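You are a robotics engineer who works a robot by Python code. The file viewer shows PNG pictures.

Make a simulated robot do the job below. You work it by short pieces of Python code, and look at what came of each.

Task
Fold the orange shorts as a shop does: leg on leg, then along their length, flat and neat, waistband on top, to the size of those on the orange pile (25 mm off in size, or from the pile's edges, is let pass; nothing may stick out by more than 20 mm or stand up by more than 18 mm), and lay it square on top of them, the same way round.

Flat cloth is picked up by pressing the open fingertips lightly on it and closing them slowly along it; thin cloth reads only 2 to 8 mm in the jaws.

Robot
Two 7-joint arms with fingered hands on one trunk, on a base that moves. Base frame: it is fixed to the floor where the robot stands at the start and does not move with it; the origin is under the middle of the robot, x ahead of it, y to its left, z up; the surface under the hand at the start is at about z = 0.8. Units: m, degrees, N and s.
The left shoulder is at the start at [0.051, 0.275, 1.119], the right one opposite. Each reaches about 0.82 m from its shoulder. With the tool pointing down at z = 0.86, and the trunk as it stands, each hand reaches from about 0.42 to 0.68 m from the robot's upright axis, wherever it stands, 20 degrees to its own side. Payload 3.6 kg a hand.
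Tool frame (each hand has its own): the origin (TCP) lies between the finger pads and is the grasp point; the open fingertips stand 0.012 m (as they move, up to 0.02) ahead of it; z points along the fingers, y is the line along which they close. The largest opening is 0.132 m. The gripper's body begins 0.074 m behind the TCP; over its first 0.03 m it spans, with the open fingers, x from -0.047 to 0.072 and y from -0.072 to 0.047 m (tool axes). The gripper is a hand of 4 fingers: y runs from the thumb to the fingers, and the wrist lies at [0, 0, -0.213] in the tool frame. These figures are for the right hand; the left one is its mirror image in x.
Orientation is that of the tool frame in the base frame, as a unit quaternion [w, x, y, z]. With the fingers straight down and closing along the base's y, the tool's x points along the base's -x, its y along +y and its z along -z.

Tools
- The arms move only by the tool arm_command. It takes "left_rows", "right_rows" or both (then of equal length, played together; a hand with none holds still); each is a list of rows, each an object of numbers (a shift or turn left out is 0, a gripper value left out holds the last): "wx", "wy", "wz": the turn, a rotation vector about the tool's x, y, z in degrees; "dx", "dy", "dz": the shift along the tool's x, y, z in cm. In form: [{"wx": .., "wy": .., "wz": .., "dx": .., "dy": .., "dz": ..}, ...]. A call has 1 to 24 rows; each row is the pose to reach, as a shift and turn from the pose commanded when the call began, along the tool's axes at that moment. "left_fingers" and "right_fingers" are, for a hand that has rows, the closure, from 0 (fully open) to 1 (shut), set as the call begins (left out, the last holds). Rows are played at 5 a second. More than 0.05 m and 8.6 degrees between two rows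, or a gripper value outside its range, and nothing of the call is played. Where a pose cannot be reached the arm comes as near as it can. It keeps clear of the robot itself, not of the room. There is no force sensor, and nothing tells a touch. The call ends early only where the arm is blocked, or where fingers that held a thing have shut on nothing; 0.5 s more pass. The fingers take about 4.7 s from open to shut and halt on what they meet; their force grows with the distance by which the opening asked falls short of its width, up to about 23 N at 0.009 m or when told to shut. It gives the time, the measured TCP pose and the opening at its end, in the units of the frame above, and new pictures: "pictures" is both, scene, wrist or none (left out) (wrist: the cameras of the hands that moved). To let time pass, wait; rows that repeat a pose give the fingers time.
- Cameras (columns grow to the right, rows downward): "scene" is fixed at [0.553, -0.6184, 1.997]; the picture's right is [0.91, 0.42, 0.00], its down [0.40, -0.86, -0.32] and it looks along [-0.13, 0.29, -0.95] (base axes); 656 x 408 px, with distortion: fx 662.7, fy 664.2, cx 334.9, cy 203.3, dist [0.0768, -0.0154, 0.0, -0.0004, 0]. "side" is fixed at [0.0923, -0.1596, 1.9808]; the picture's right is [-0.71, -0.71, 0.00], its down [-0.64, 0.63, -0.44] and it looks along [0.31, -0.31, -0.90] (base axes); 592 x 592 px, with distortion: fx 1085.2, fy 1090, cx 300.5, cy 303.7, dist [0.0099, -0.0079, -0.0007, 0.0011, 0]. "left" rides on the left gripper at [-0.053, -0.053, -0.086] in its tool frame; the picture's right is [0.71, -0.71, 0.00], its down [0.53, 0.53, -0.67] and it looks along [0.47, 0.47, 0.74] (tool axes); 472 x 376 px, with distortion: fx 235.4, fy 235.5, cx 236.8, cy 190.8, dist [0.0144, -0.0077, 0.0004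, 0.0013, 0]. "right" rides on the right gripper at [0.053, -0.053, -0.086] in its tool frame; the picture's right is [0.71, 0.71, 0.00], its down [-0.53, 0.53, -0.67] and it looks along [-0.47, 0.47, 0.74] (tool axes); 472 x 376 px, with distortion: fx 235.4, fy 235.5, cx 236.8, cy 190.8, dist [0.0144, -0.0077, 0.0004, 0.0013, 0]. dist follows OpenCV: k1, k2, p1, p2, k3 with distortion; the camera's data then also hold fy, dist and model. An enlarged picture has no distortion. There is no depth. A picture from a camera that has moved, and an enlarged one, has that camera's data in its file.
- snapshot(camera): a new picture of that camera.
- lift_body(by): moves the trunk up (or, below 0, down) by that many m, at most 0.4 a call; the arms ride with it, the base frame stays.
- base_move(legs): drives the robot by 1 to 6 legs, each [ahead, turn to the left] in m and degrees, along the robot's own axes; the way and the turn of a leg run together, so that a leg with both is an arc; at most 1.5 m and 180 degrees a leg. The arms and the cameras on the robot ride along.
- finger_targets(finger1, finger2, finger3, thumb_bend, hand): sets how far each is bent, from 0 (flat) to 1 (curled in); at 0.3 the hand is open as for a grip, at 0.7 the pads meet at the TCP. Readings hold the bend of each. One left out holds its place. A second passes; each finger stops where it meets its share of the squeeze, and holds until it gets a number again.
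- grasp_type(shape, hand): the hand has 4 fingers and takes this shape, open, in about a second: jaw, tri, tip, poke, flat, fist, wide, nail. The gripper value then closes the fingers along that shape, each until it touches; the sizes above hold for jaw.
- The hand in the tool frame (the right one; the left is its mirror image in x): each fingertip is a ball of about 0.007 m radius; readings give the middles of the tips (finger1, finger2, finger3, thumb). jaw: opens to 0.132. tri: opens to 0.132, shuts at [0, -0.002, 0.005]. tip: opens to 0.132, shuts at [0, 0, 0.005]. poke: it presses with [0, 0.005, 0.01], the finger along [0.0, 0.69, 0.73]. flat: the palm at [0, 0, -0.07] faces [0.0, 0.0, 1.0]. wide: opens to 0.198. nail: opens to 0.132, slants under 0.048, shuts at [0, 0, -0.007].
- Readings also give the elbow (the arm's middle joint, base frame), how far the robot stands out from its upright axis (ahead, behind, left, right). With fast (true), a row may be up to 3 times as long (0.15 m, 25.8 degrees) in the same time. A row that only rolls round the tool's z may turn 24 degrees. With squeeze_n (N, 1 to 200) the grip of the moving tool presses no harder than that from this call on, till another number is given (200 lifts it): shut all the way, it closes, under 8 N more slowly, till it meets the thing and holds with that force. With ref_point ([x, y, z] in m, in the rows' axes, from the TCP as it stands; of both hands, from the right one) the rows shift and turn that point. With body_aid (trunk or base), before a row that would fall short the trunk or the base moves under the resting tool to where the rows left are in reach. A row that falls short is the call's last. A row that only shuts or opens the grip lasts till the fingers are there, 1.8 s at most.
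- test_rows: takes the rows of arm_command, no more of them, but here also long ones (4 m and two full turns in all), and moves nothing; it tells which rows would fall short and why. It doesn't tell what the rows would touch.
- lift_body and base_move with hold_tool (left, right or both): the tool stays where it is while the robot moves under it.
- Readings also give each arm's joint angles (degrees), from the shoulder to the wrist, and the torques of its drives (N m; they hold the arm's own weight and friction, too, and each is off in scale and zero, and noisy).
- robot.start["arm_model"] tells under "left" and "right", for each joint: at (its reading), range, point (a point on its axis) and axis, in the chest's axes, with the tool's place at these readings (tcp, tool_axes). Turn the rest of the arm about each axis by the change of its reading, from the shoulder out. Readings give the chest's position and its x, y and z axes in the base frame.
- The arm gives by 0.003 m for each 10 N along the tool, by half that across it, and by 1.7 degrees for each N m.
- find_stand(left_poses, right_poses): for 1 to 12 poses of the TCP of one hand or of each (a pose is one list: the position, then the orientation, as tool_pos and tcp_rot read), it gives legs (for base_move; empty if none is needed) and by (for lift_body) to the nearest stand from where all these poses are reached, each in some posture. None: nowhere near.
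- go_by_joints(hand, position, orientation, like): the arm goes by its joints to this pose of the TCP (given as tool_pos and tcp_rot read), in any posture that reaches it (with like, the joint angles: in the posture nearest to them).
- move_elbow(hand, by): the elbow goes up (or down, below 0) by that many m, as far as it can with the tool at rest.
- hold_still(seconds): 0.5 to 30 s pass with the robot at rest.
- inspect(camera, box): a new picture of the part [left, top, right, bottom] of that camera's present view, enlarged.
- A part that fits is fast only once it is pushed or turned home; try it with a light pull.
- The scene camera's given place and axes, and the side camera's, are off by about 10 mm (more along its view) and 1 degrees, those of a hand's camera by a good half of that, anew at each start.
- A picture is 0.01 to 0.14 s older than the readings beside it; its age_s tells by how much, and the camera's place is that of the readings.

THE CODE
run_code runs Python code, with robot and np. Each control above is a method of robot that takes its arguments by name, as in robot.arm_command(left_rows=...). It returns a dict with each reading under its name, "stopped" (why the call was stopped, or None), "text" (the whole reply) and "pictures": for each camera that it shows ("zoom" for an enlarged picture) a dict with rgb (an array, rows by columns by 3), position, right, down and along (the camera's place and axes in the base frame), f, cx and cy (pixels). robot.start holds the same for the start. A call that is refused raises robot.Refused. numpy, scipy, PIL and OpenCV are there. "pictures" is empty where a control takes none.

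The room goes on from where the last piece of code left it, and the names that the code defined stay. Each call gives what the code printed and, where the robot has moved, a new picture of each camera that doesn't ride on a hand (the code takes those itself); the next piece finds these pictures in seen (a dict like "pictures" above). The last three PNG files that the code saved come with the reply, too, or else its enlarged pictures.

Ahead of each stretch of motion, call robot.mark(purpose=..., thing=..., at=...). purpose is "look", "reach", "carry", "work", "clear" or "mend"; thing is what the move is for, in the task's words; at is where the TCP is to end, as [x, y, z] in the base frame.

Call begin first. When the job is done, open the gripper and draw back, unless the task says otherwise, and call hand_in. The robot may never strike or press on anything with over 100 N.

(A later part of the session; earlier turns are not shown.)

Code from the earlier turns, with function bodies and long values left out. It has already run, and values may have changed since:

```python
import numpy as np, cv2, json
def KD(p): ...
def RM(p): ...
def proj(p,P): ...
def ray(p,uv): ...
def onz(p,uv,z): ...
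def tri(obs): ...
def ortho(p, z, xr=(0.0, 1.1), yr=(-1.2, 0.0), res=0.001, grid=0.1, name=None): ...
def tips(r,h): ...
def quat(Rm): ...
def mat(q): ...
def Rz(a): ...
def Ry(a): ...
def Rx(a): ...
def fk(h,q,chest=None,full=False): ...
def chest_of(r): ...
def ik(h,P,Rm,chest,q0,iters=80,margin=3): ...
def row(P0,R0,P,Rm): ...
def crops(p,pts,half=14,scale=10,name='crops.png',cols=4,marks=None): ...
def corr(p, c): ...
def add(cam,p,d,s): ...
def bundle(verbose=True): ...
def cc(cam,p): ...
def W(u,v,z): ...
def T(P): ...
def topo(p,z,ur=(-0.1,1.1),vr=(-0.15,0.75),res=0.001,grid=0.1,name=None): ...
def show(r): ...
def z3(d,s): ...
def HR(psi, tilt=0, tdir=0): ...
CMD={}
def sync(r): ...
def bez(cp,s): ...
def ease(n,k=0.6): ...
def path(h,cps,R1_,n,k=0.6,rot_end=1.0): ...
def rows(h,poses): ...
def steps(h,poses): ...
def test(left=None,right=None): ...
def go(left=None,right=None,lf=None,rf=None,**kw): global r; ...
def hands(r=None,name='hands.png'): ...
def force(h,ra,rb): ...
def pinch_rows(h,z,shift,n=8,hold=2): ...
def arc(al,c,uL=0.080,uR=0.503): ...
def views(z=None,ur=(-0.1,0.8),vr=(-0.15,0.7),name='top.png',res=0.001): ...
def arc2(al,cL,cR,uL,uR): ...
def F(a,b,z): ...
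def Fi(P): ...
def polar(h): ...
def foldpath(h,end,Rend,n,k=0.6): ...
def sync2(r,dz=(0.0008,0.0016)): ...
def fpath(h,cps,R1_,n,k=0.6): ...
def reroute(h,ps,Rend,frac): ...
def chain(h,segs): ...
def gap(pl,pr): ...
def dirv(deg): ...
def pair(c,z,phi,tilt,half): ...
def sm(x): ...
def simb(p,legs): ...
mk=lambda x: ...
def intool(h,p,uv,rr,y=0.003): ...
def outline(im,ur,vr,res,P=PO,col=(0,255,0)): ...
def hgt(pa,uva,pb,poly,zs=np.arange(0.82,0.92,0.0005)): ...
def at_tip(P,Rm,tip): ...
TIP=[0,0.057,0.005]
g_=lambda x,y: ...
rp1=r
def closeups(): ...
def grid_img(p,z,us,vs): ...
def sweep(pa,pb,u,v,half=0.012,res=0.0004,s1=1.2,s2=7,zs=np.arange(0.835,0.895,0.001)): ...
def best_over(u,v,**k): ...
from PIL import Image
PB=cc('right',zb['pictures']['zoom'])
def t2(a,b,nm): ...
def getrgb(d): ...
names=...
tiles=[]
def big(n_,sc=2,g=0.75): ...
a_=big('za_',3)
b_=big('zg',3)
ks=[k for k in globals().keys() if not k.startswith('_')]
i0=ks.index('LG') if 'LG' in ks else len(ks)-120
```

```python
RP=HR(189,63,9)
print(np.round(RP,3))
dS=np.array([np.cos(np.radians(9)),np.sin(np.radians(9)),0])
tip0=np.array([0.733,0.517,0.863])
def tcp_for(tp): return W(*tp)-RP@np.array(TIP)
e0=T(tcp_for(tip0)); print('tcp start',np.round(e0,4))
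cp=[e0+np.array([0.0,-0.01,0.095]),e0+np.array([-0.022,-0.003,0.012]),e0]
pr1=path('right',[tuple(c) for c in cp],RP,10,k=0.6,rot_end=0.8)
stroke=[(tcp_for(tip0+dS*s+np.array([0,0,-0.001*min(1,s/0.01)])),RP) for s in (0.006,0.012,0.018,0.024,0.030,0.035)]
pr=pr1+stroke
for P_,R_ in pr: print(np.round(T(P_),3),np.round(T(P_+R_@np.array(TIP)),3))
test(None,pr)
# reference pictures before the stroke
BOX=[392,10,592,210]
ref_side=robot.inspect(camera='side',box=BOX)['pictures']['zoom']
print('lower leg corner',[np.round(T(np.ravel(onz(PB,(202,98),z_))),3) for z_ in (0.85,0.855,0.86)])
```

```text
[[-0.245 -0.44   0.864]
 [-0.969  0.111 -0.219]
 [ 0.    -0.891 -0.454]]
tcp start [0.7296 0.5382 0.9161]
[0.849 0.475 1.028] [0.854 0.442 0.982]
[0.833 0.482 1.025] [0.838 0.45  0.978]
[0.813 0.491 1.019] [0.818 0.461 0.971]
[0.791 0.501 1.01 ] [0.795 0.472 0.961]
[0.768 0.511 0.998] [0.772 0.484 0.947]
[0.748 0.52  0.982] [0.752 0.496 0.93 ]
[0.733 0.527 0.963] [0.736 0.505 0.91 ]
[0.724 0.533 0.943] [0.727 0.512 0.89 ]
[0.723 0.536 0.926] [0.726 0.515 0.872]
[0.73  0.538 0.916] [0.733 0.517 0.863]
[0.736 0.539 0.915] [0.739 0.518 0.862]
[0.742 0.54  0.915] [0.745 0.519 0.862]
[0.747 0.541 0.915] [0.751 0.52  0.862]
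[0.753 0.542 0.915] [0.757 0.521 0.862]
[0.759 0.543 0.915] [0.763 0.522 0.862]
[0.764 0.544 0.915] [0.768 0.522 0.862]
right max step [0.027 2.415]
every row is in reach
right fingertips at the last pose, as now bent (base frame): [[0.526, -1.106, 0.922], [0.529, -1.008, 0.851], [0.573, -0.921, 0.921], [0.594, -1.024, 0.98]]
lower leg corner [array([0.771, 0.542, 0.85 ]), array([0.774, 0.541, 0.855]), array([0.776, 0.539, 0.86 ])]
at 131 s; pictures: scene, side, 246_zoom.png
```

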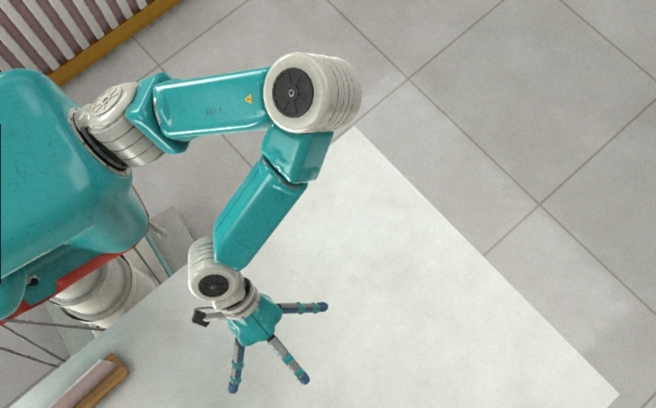

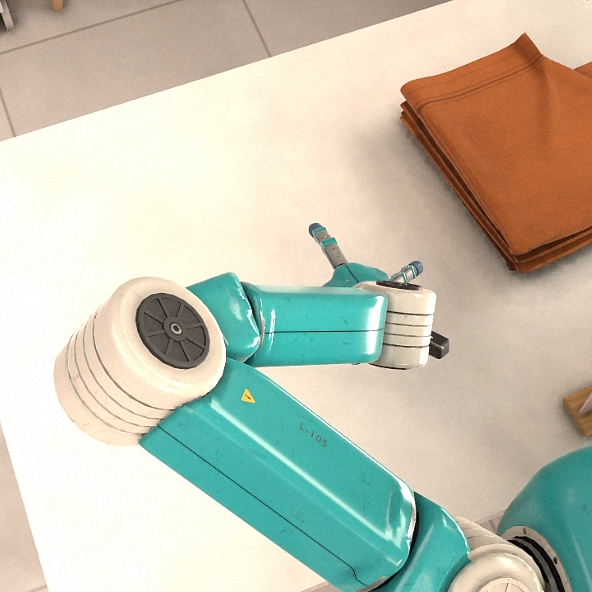

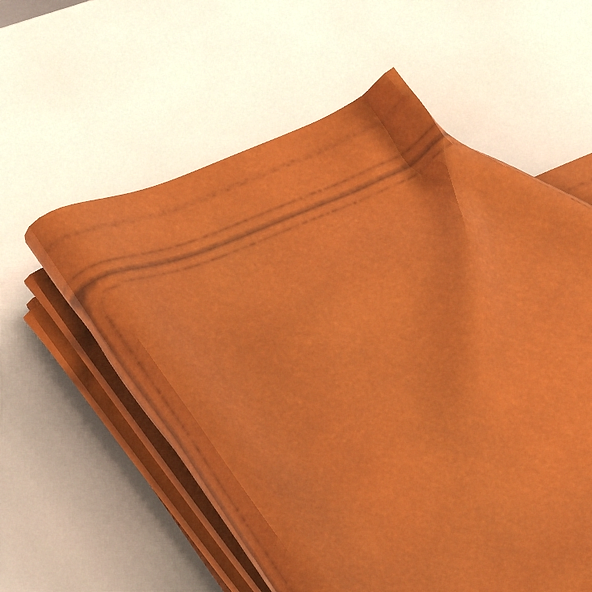

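```python
robot.mark(purpose='mend',thing='waistband of the orange shorts',at=[float(x) for x in pr[-1][0]])
rs1=go(None,pr,rf=0.25)
print(rs1['stopped'],np.round(T(np.array(rs1['right_tool_pos'])),4),rs1['right_fingertips'],rs1['right_joint torques'] if 'right_joint torques' in rs1 else '')
def look(tag):
    a=robot.inspect(camera='side',box=BOX)['pictures']['zoom']
    b=robot.snapshot(camera='right')['pictures']['right']
    A=cv2.resize(np.hstack([ref_side['rgb'],a['rgb']]),None,fx=1.5,fy=1.5,interpolation=cv2.INTER_CUBIC)
    Image.fromarray(A).save('k_side.png')
    Bm=np.clip((b['rgb']/255.)**0.8*255*1.05,0,255).astype(np.uint8)
    Image.fromarray(cv2.resize(Bm,None,fx=3,fy=3,interpolation=cv2.INTER_CUBIC)).save('k_right.png')
    return a,b
ka1,kb1=look('1')
```

```text
right err uvz mm [-0.5 -0.1  2.5] rot [-0.3 -0.1  0.2]
t 134.6 stopped None base uv [ 0.608 -0.2  ] hdg -8.5
left [0.3899 0.2499 0.9264] w 0.1318 q [126.1, 73.2, -132.3, 144.0, -130.1, 58.4, -65.2] tq [7.97, -0.77, 3.73, -1.99, -0.3, 0.01, 0.06]
right [0.7637 0.5435 0.9176] w 0.0976 q [82.8, 22.6, -77.4, 53.5, -146.3, 32.8, 62.4] tq [18.04, 5.54, 4.32, 0.41, -0.48, -0.29, 0.01]
None [0.7637 0.5435 0.9176] [[0.0901, 0.0, -0.0038], [-0.0002, 0.0555, 0.0048], [-0.0928, 0.0002, -0.0069], [0.0, -0.0558, 0.0062]] [18.04, 5.54, 4.32, 0.41, -0.48, -0.29, 0.01]
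at 135 s; pictures: scene, side, k_side.png, k_right.png
```

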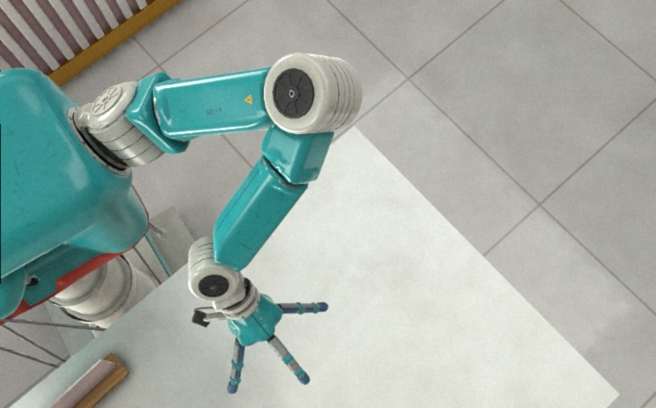

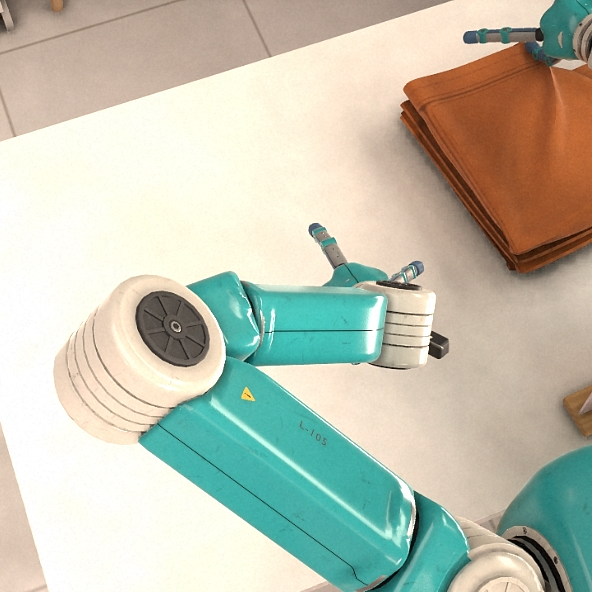

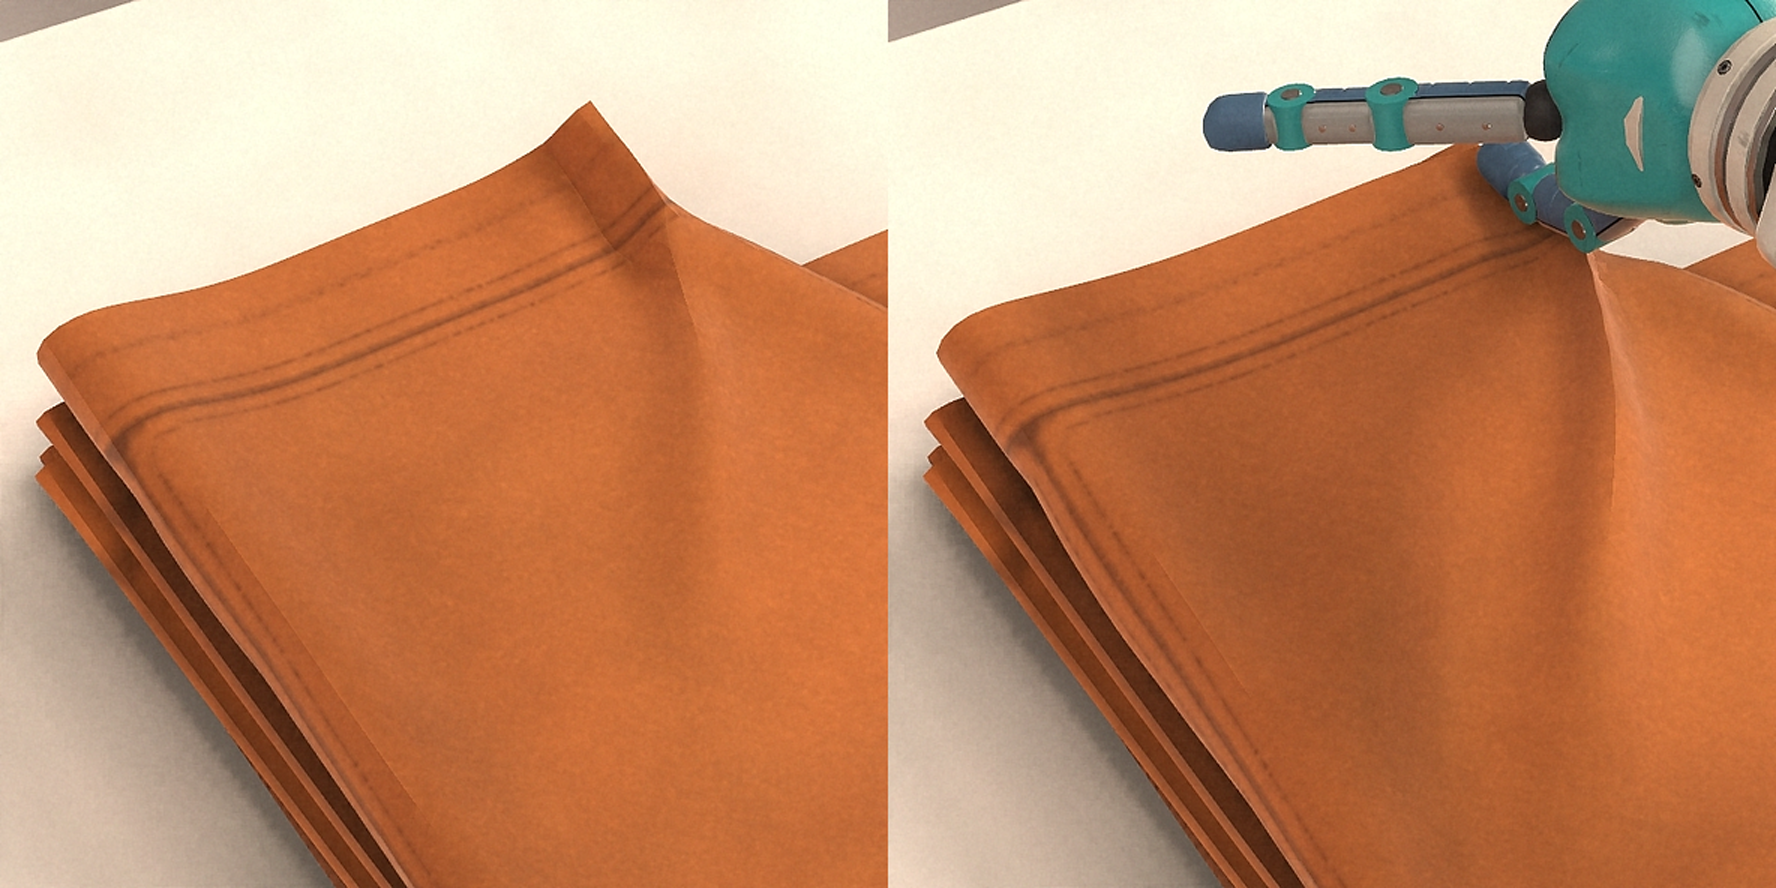

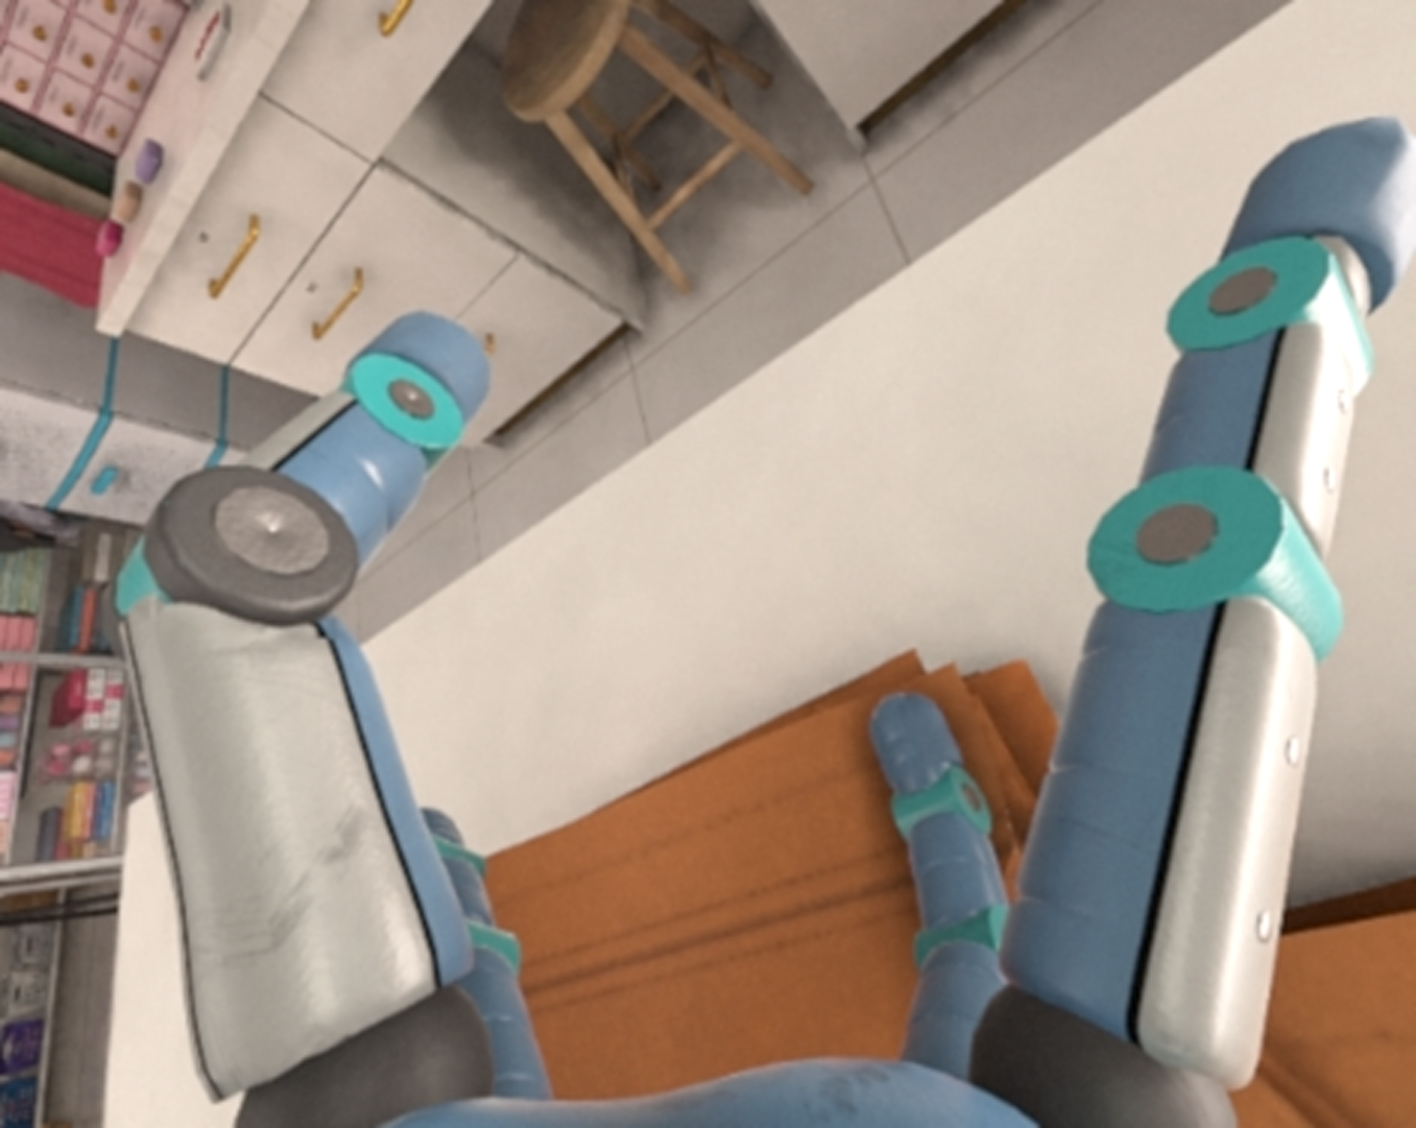

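```python
def enh(im,sc=2,g=0.8): return cv2.resize(np.clip((im/255.)**g*255*1.05,0,255).astype(np.uint8),None,fx=sc,fy=sc,interpolation=cv2.INTER_CUBIC)
kz1=robot.inspect(camera='right',box=[262,205,382,305])['pictures']['zoom']
kz2=robot.inspect(camera='side',box=[492,25,592,125])['pictures']['zoom']
kz3=robot.inspect(camera='right',box=[372,276,472,376])['pictures']['zoom']
Image.fromarray(enh(kz1['rgb'],2.5)).save('k1.png'); Image.fromarray(enh(kz2['rgb'])).save('k2.png'); Image.fromarray(enh(kz3['rgb'],2)).save('k3.png')
tp=np.array(rs1['right_tool_pos'])+mat(rs1['right_tcp_rot'])@np.array(rs1['right_fingertips'][1])
print('tip',np.round(T(tp),4),'in side zoom x2',np.round(np.ravel(proj(cc('side',kz2),tp))*2),'in right zoom x2.5',np.round(np.ravel(proj(cc('right',kz1),tp))*2.5))
```

```text
tip [0.767  0.5226 0.8661] in side zoom x2 [412. 221.] in right zoom x2.5 [363. 334.]
at 135 s; pictures: k1.png, k2.png, k3.png
```

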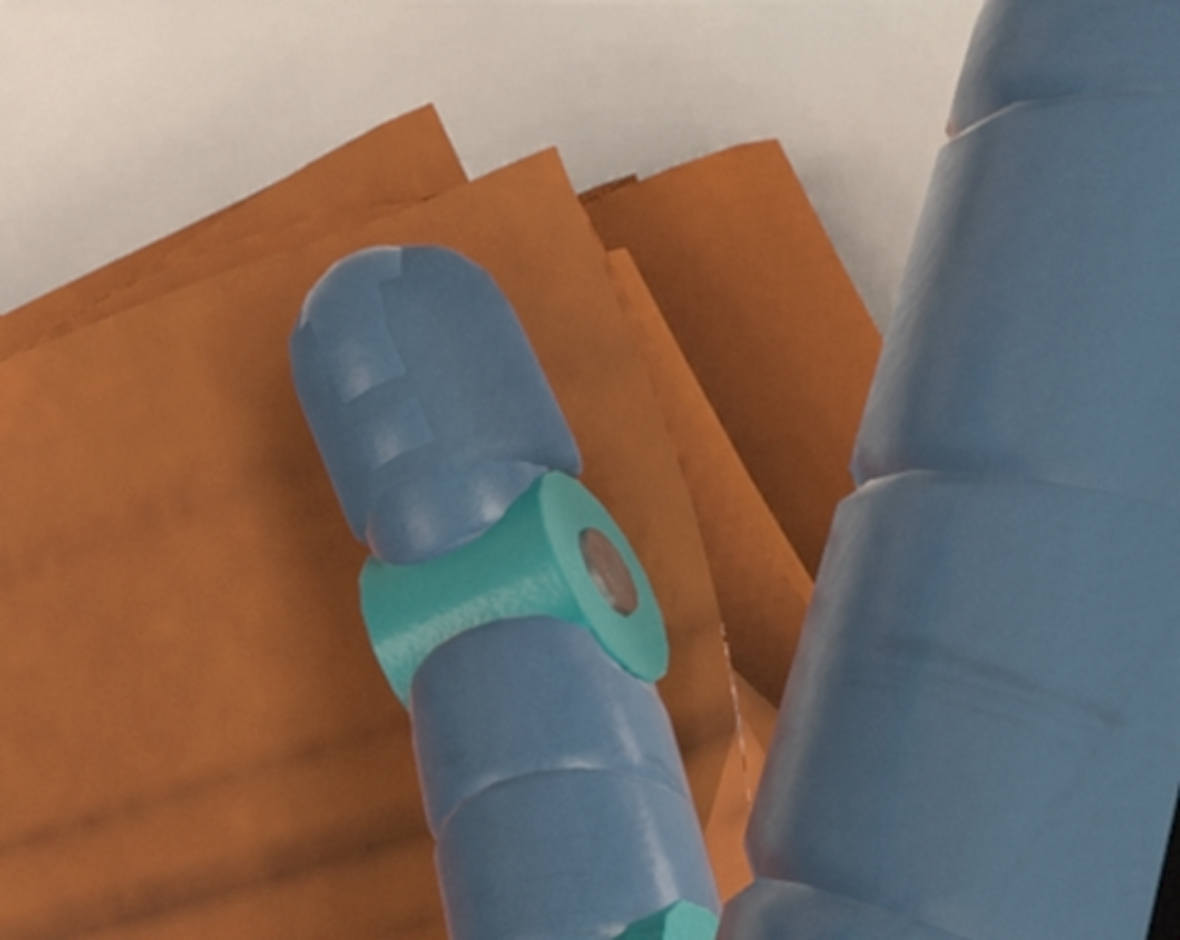

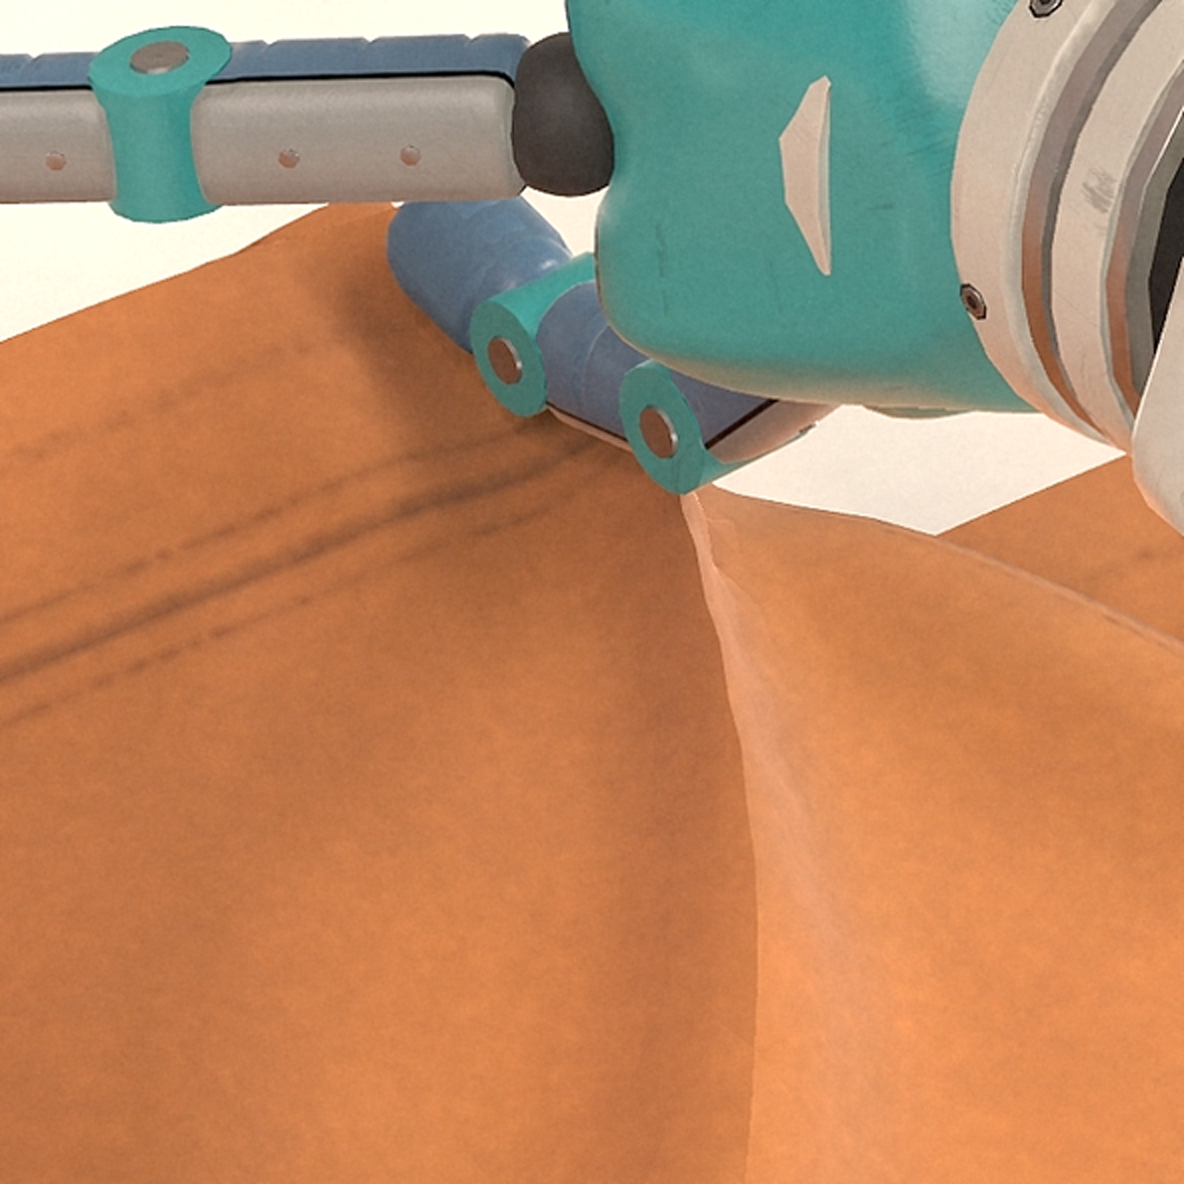

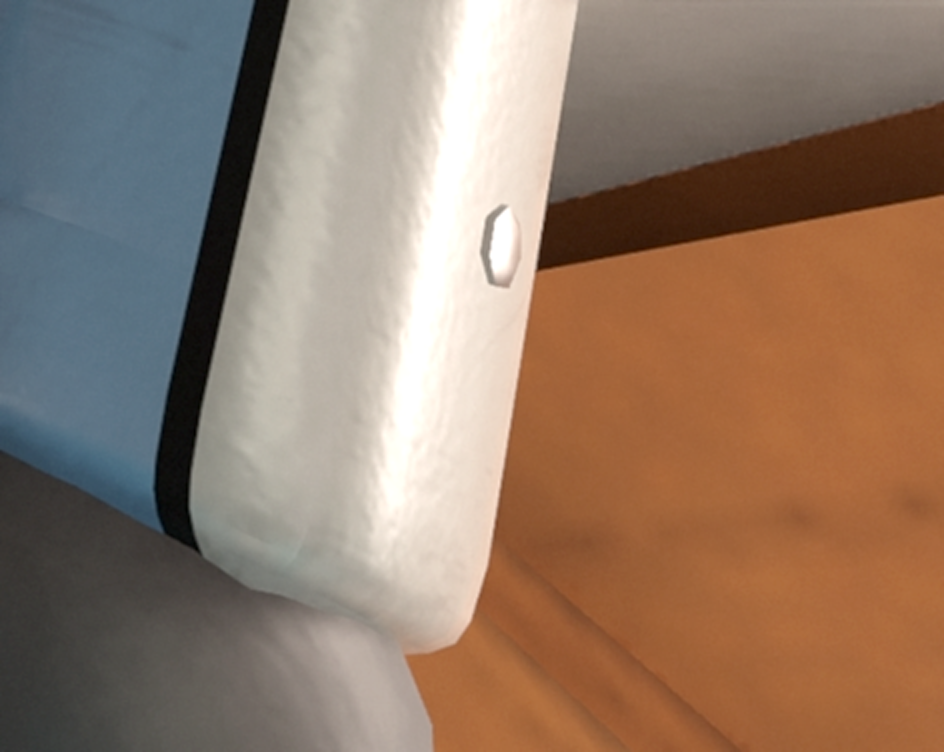

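```python
e1=T(CMD['right'][0])
pre=[(W(*(e1+np.array(d))),RP) for d in ((0.001,0,0.003),(0.002,0,0.008),(0.003,0,0.015),(0.006,-0.001,0.026))]
sv=CMD['right']; CMD['right']=pre[-1]
e2=T(pre[-1][0])
post=path('right',[tuple(e2+np.array([0.012,-0.005,0.05])),(0.85,0.485,1.015)],HR(189,48,9),7,k=0.6)
CMD['right']=sv
pr=pre+post
print([np.round(T(p_[0]),3).tolist() for p_ in pr])
test(None,pr)
robot.mark(purpose='clear',thing='orange shorts',at=[float(x) for x in pr[-1][0]])
rs2=go(None,pr)
ka2,kb2=look('2')
```

```text
[[0.765, 0.544, 0.918], [0.766, 0.544, 0.923], [0.767, 0.544, 0.93], [0.77, 0.543, 0.941], [0.774, 0.541, 0.952], [0.782, 0.536, 0.968], [0.795, 0.527, 0.983], [0.811, 0.515, 0.996], [0.827, 0.502, 1.006], [0.841, 0.492, 1.012], [0.85, 0.485, 1.015]]
right max step [0.024 2.773]
every row is in reach
right fingertips at the last pose, as now bent (base frame): [[0.444, -1.157, 1.021], [0.436, -1.062, 0.973], [0.487, -0.979, 1.022], [0.51, -1.08, 1.056]]
right err uvz mm [-0.3 -0.7  3.4] rot [ 0.1 -0.2  0.1]
t 137.4 stopped None base uv [ 0.608 -0.2  ] hdg -8.5
left [0.3899 0.2499 0.9264] w 0.1318 q [125.7, 73.1, -132.3, 144.0, -130.5, 58.4, -64.9] tq [8.21, -0.42, 3.76, -1.94, -0.32, 0.05, 0.05]
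right [0.8497 0.4843 1.0184] w 0.1005 q [92.4, 43.5, -75.6, 72.4, -111.9, 50.9, 40.5] tq [18.09, 4.79, 5.54, -0.22, -0.24, -0.34, -0.01]
at 137 s; pictures: scene, side, k_side.png, k_right.png
```

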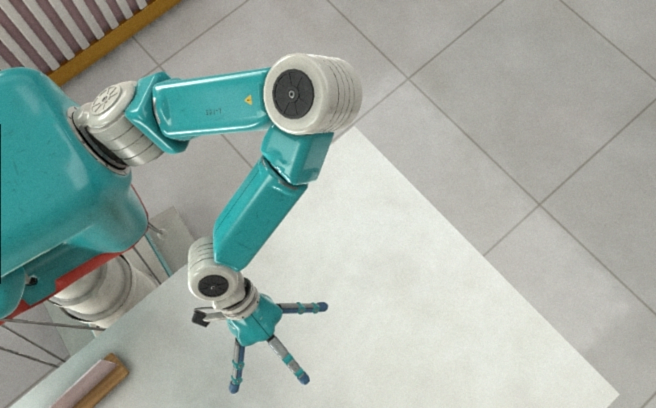

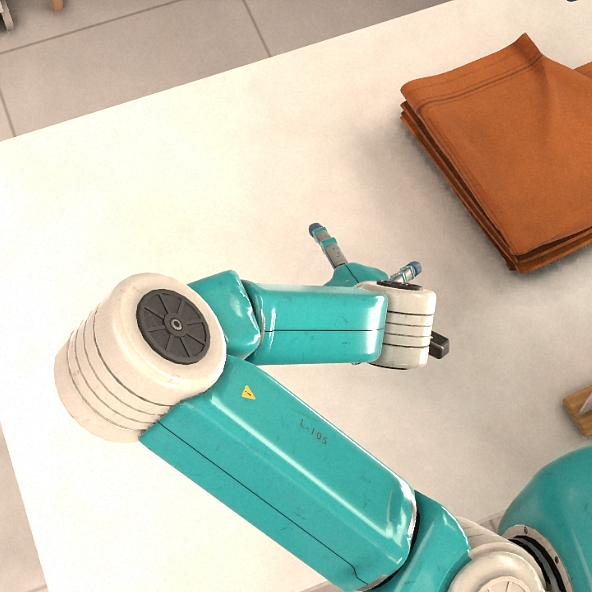

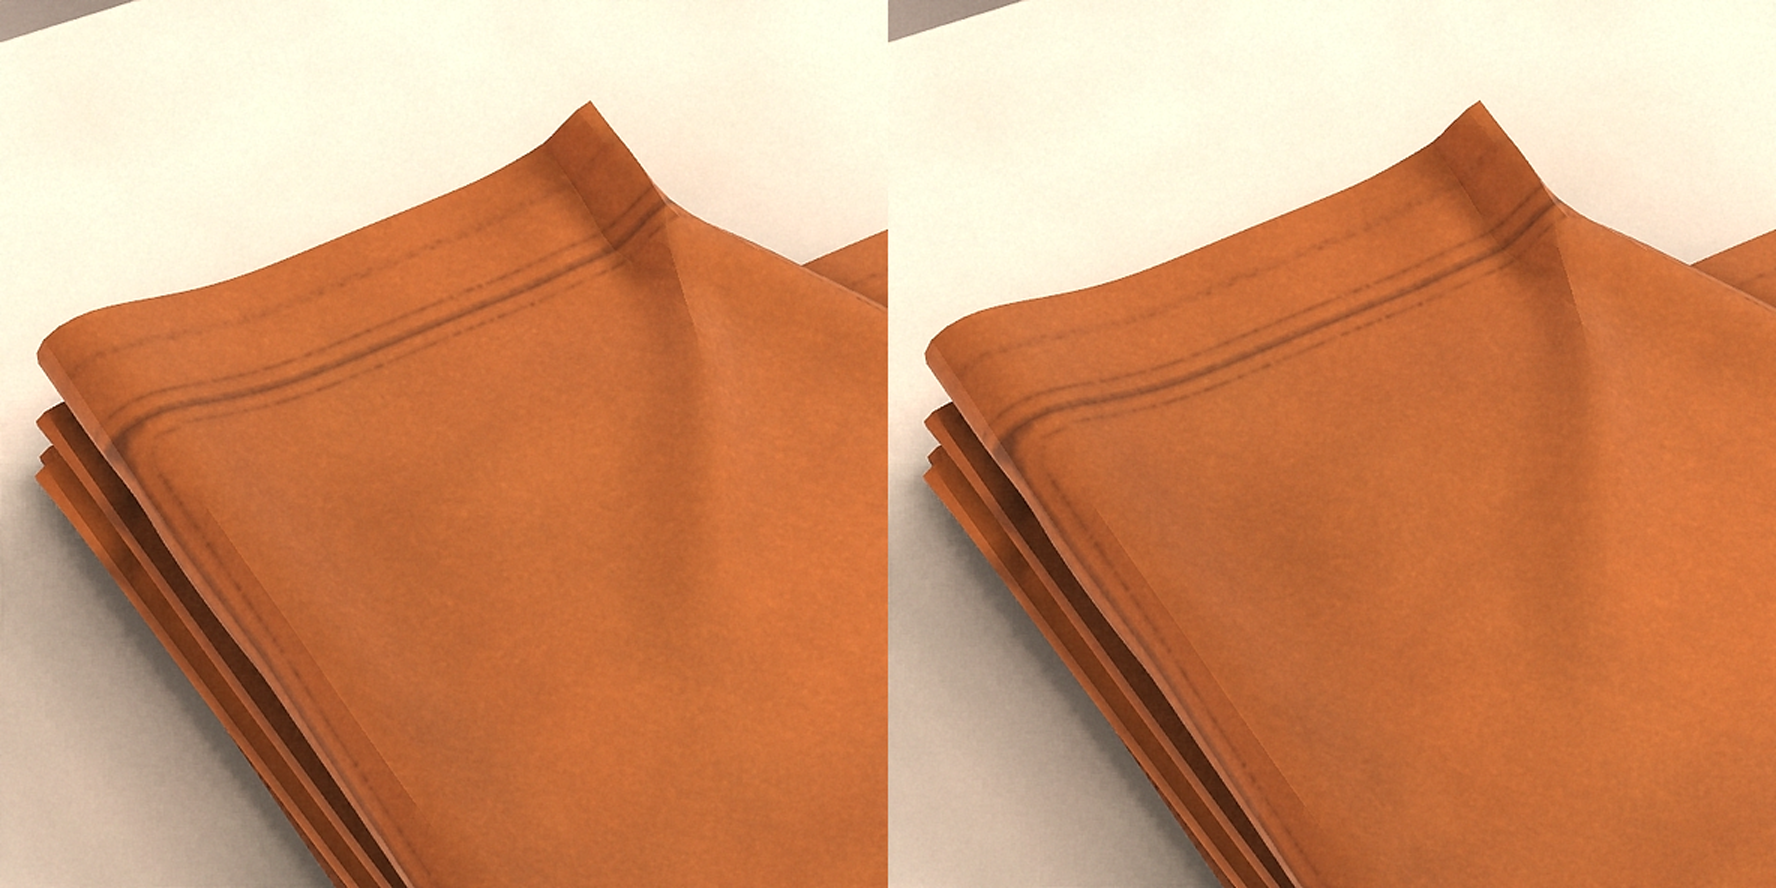

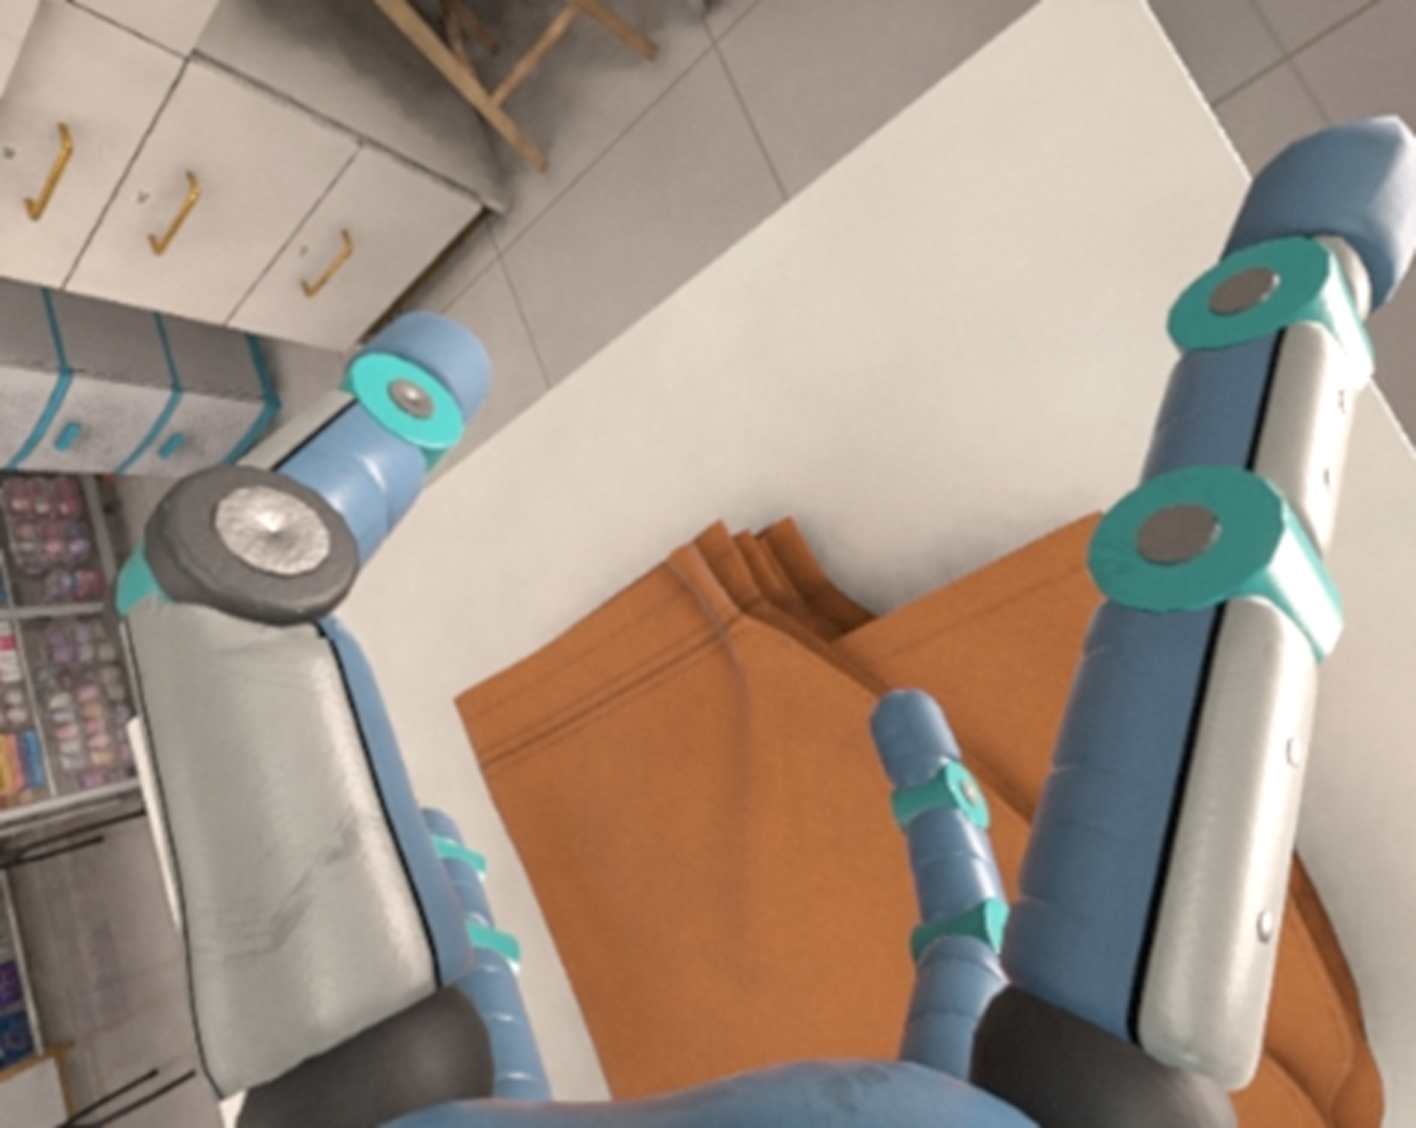

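```python
zc2=robot.inspect(camera='right',box=[195,155,295,235])['pictures']['zoom']
za2=robot.inspect(camera='side',box=[480,15,592,127])['pictures']['zoom']
PA2=cc('side',za2); PB2=cc('right',zc2)
imb=enh(zc2['rgb'],3).copy()
for a,col in (((479,184),(0,255,0)),((447,205),(0,255,255)),((654,432),(255,255,0)),((537,540),(255,0,255))):
    for zq_ in np.arange(0.855,0.8951,0.005):
        q_=np.ravel(proj(PB2,onz(PA2,(np.array(a)+0.5)/2-0.5,zq_)))*3+1
        cv2.circle(imb,(int(q_[0]),int(q_[1])),3,col,-1)
        cv2.putText(imb,'%d'%round(zq_*1000),(int(q_[0])+5,int(q_[1])+10),cv2.FONT_HERSHEY_SIMPLEX,0.42,col,1)
Image.fromarray(imb).save('epi2.png')
Image.fromarray(enh(za2['rgb'])).save('za2.png')
```

```text
at 137 s; pictures: epi2.png, za2.png
```

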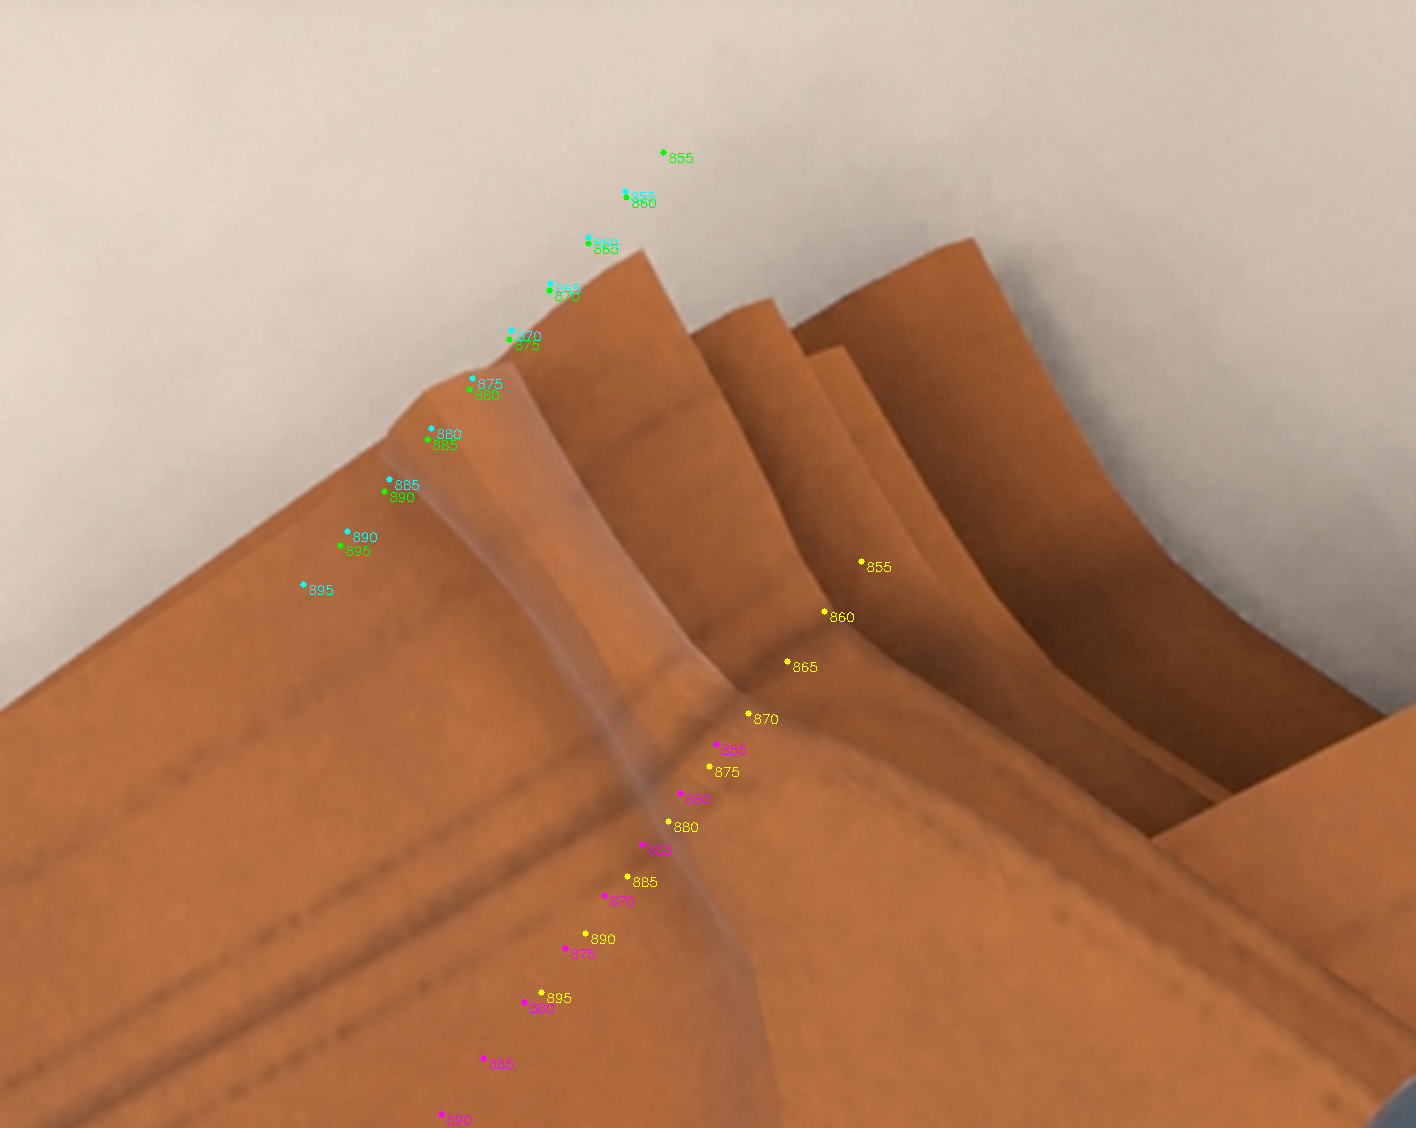

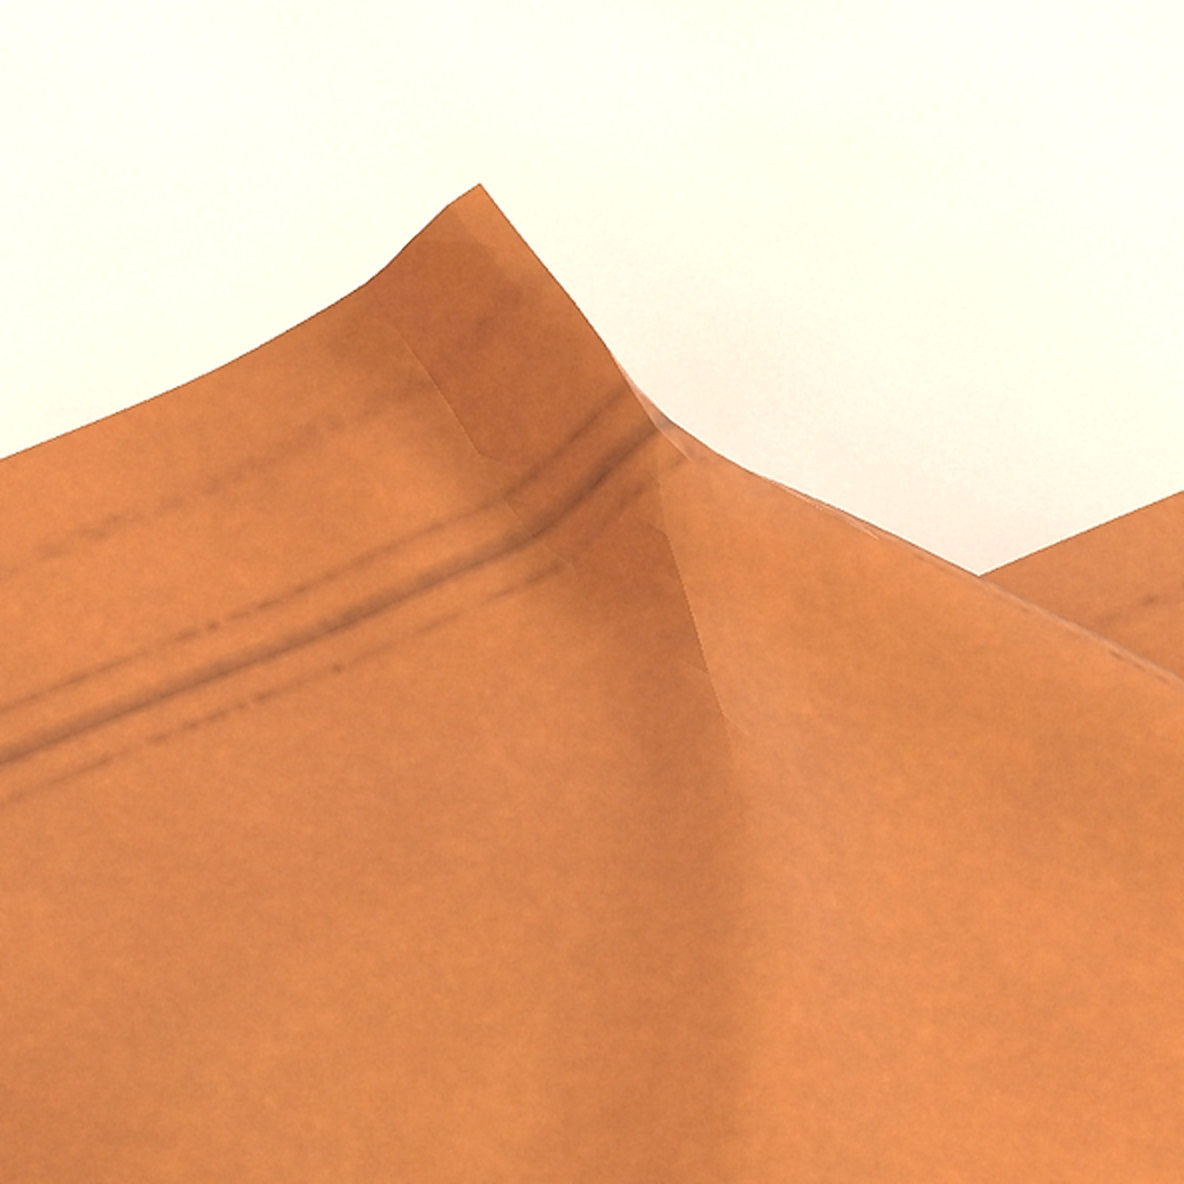

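```python
pr=path('right',[(0.88,0.42,1.05),(0.92,0.28,1.05)],HR(189,40,9),8,k=0.8)
test(None,pr)
robot.mark(purpose='clear',thing='orange shorts',at=[float(x) for x in pr[-1][0]])
rs3=go(None,pr,rf=0.0)
ka3,kb3=look('3')
```

```text
right max step [0.038 1.375]
every row is in reach
right fingertips at the last pose, as now bent (base frame): [[0.229, -1.14, 1.056], [0.215, -1.044, 1.012], [0.272, -0.962, 1.058], [0.298, -1.065, 1.084]]
right err uvz mm [-0.4 -0.9  2.9] rot [ 0.4 -0.2 -0.1]
t 139.6 stopped None base uv [ 0.608 -0.2  ] hdg -8.5
left [0.3899 0.2498 0.9265] w 0.1318 q [125.9, 73.1, -132.3, 144.0, -130.3, 58.4, -65.0] tq [8.13, -0.79, 3.73, -2.0, -0.3, 0.02, 0.05]
right [0.9196 0.2791 1.0529] w 0.1311 q [92.7, 78.5, -70.8, 120.3, -102.9, 64.0, 52.0] tq [11.89, 2.93, 5.13, -0.6, -0.4, -0.21, 0.06]
at 140 s; pictures: scene, side, k_side.png, k_right.png
```

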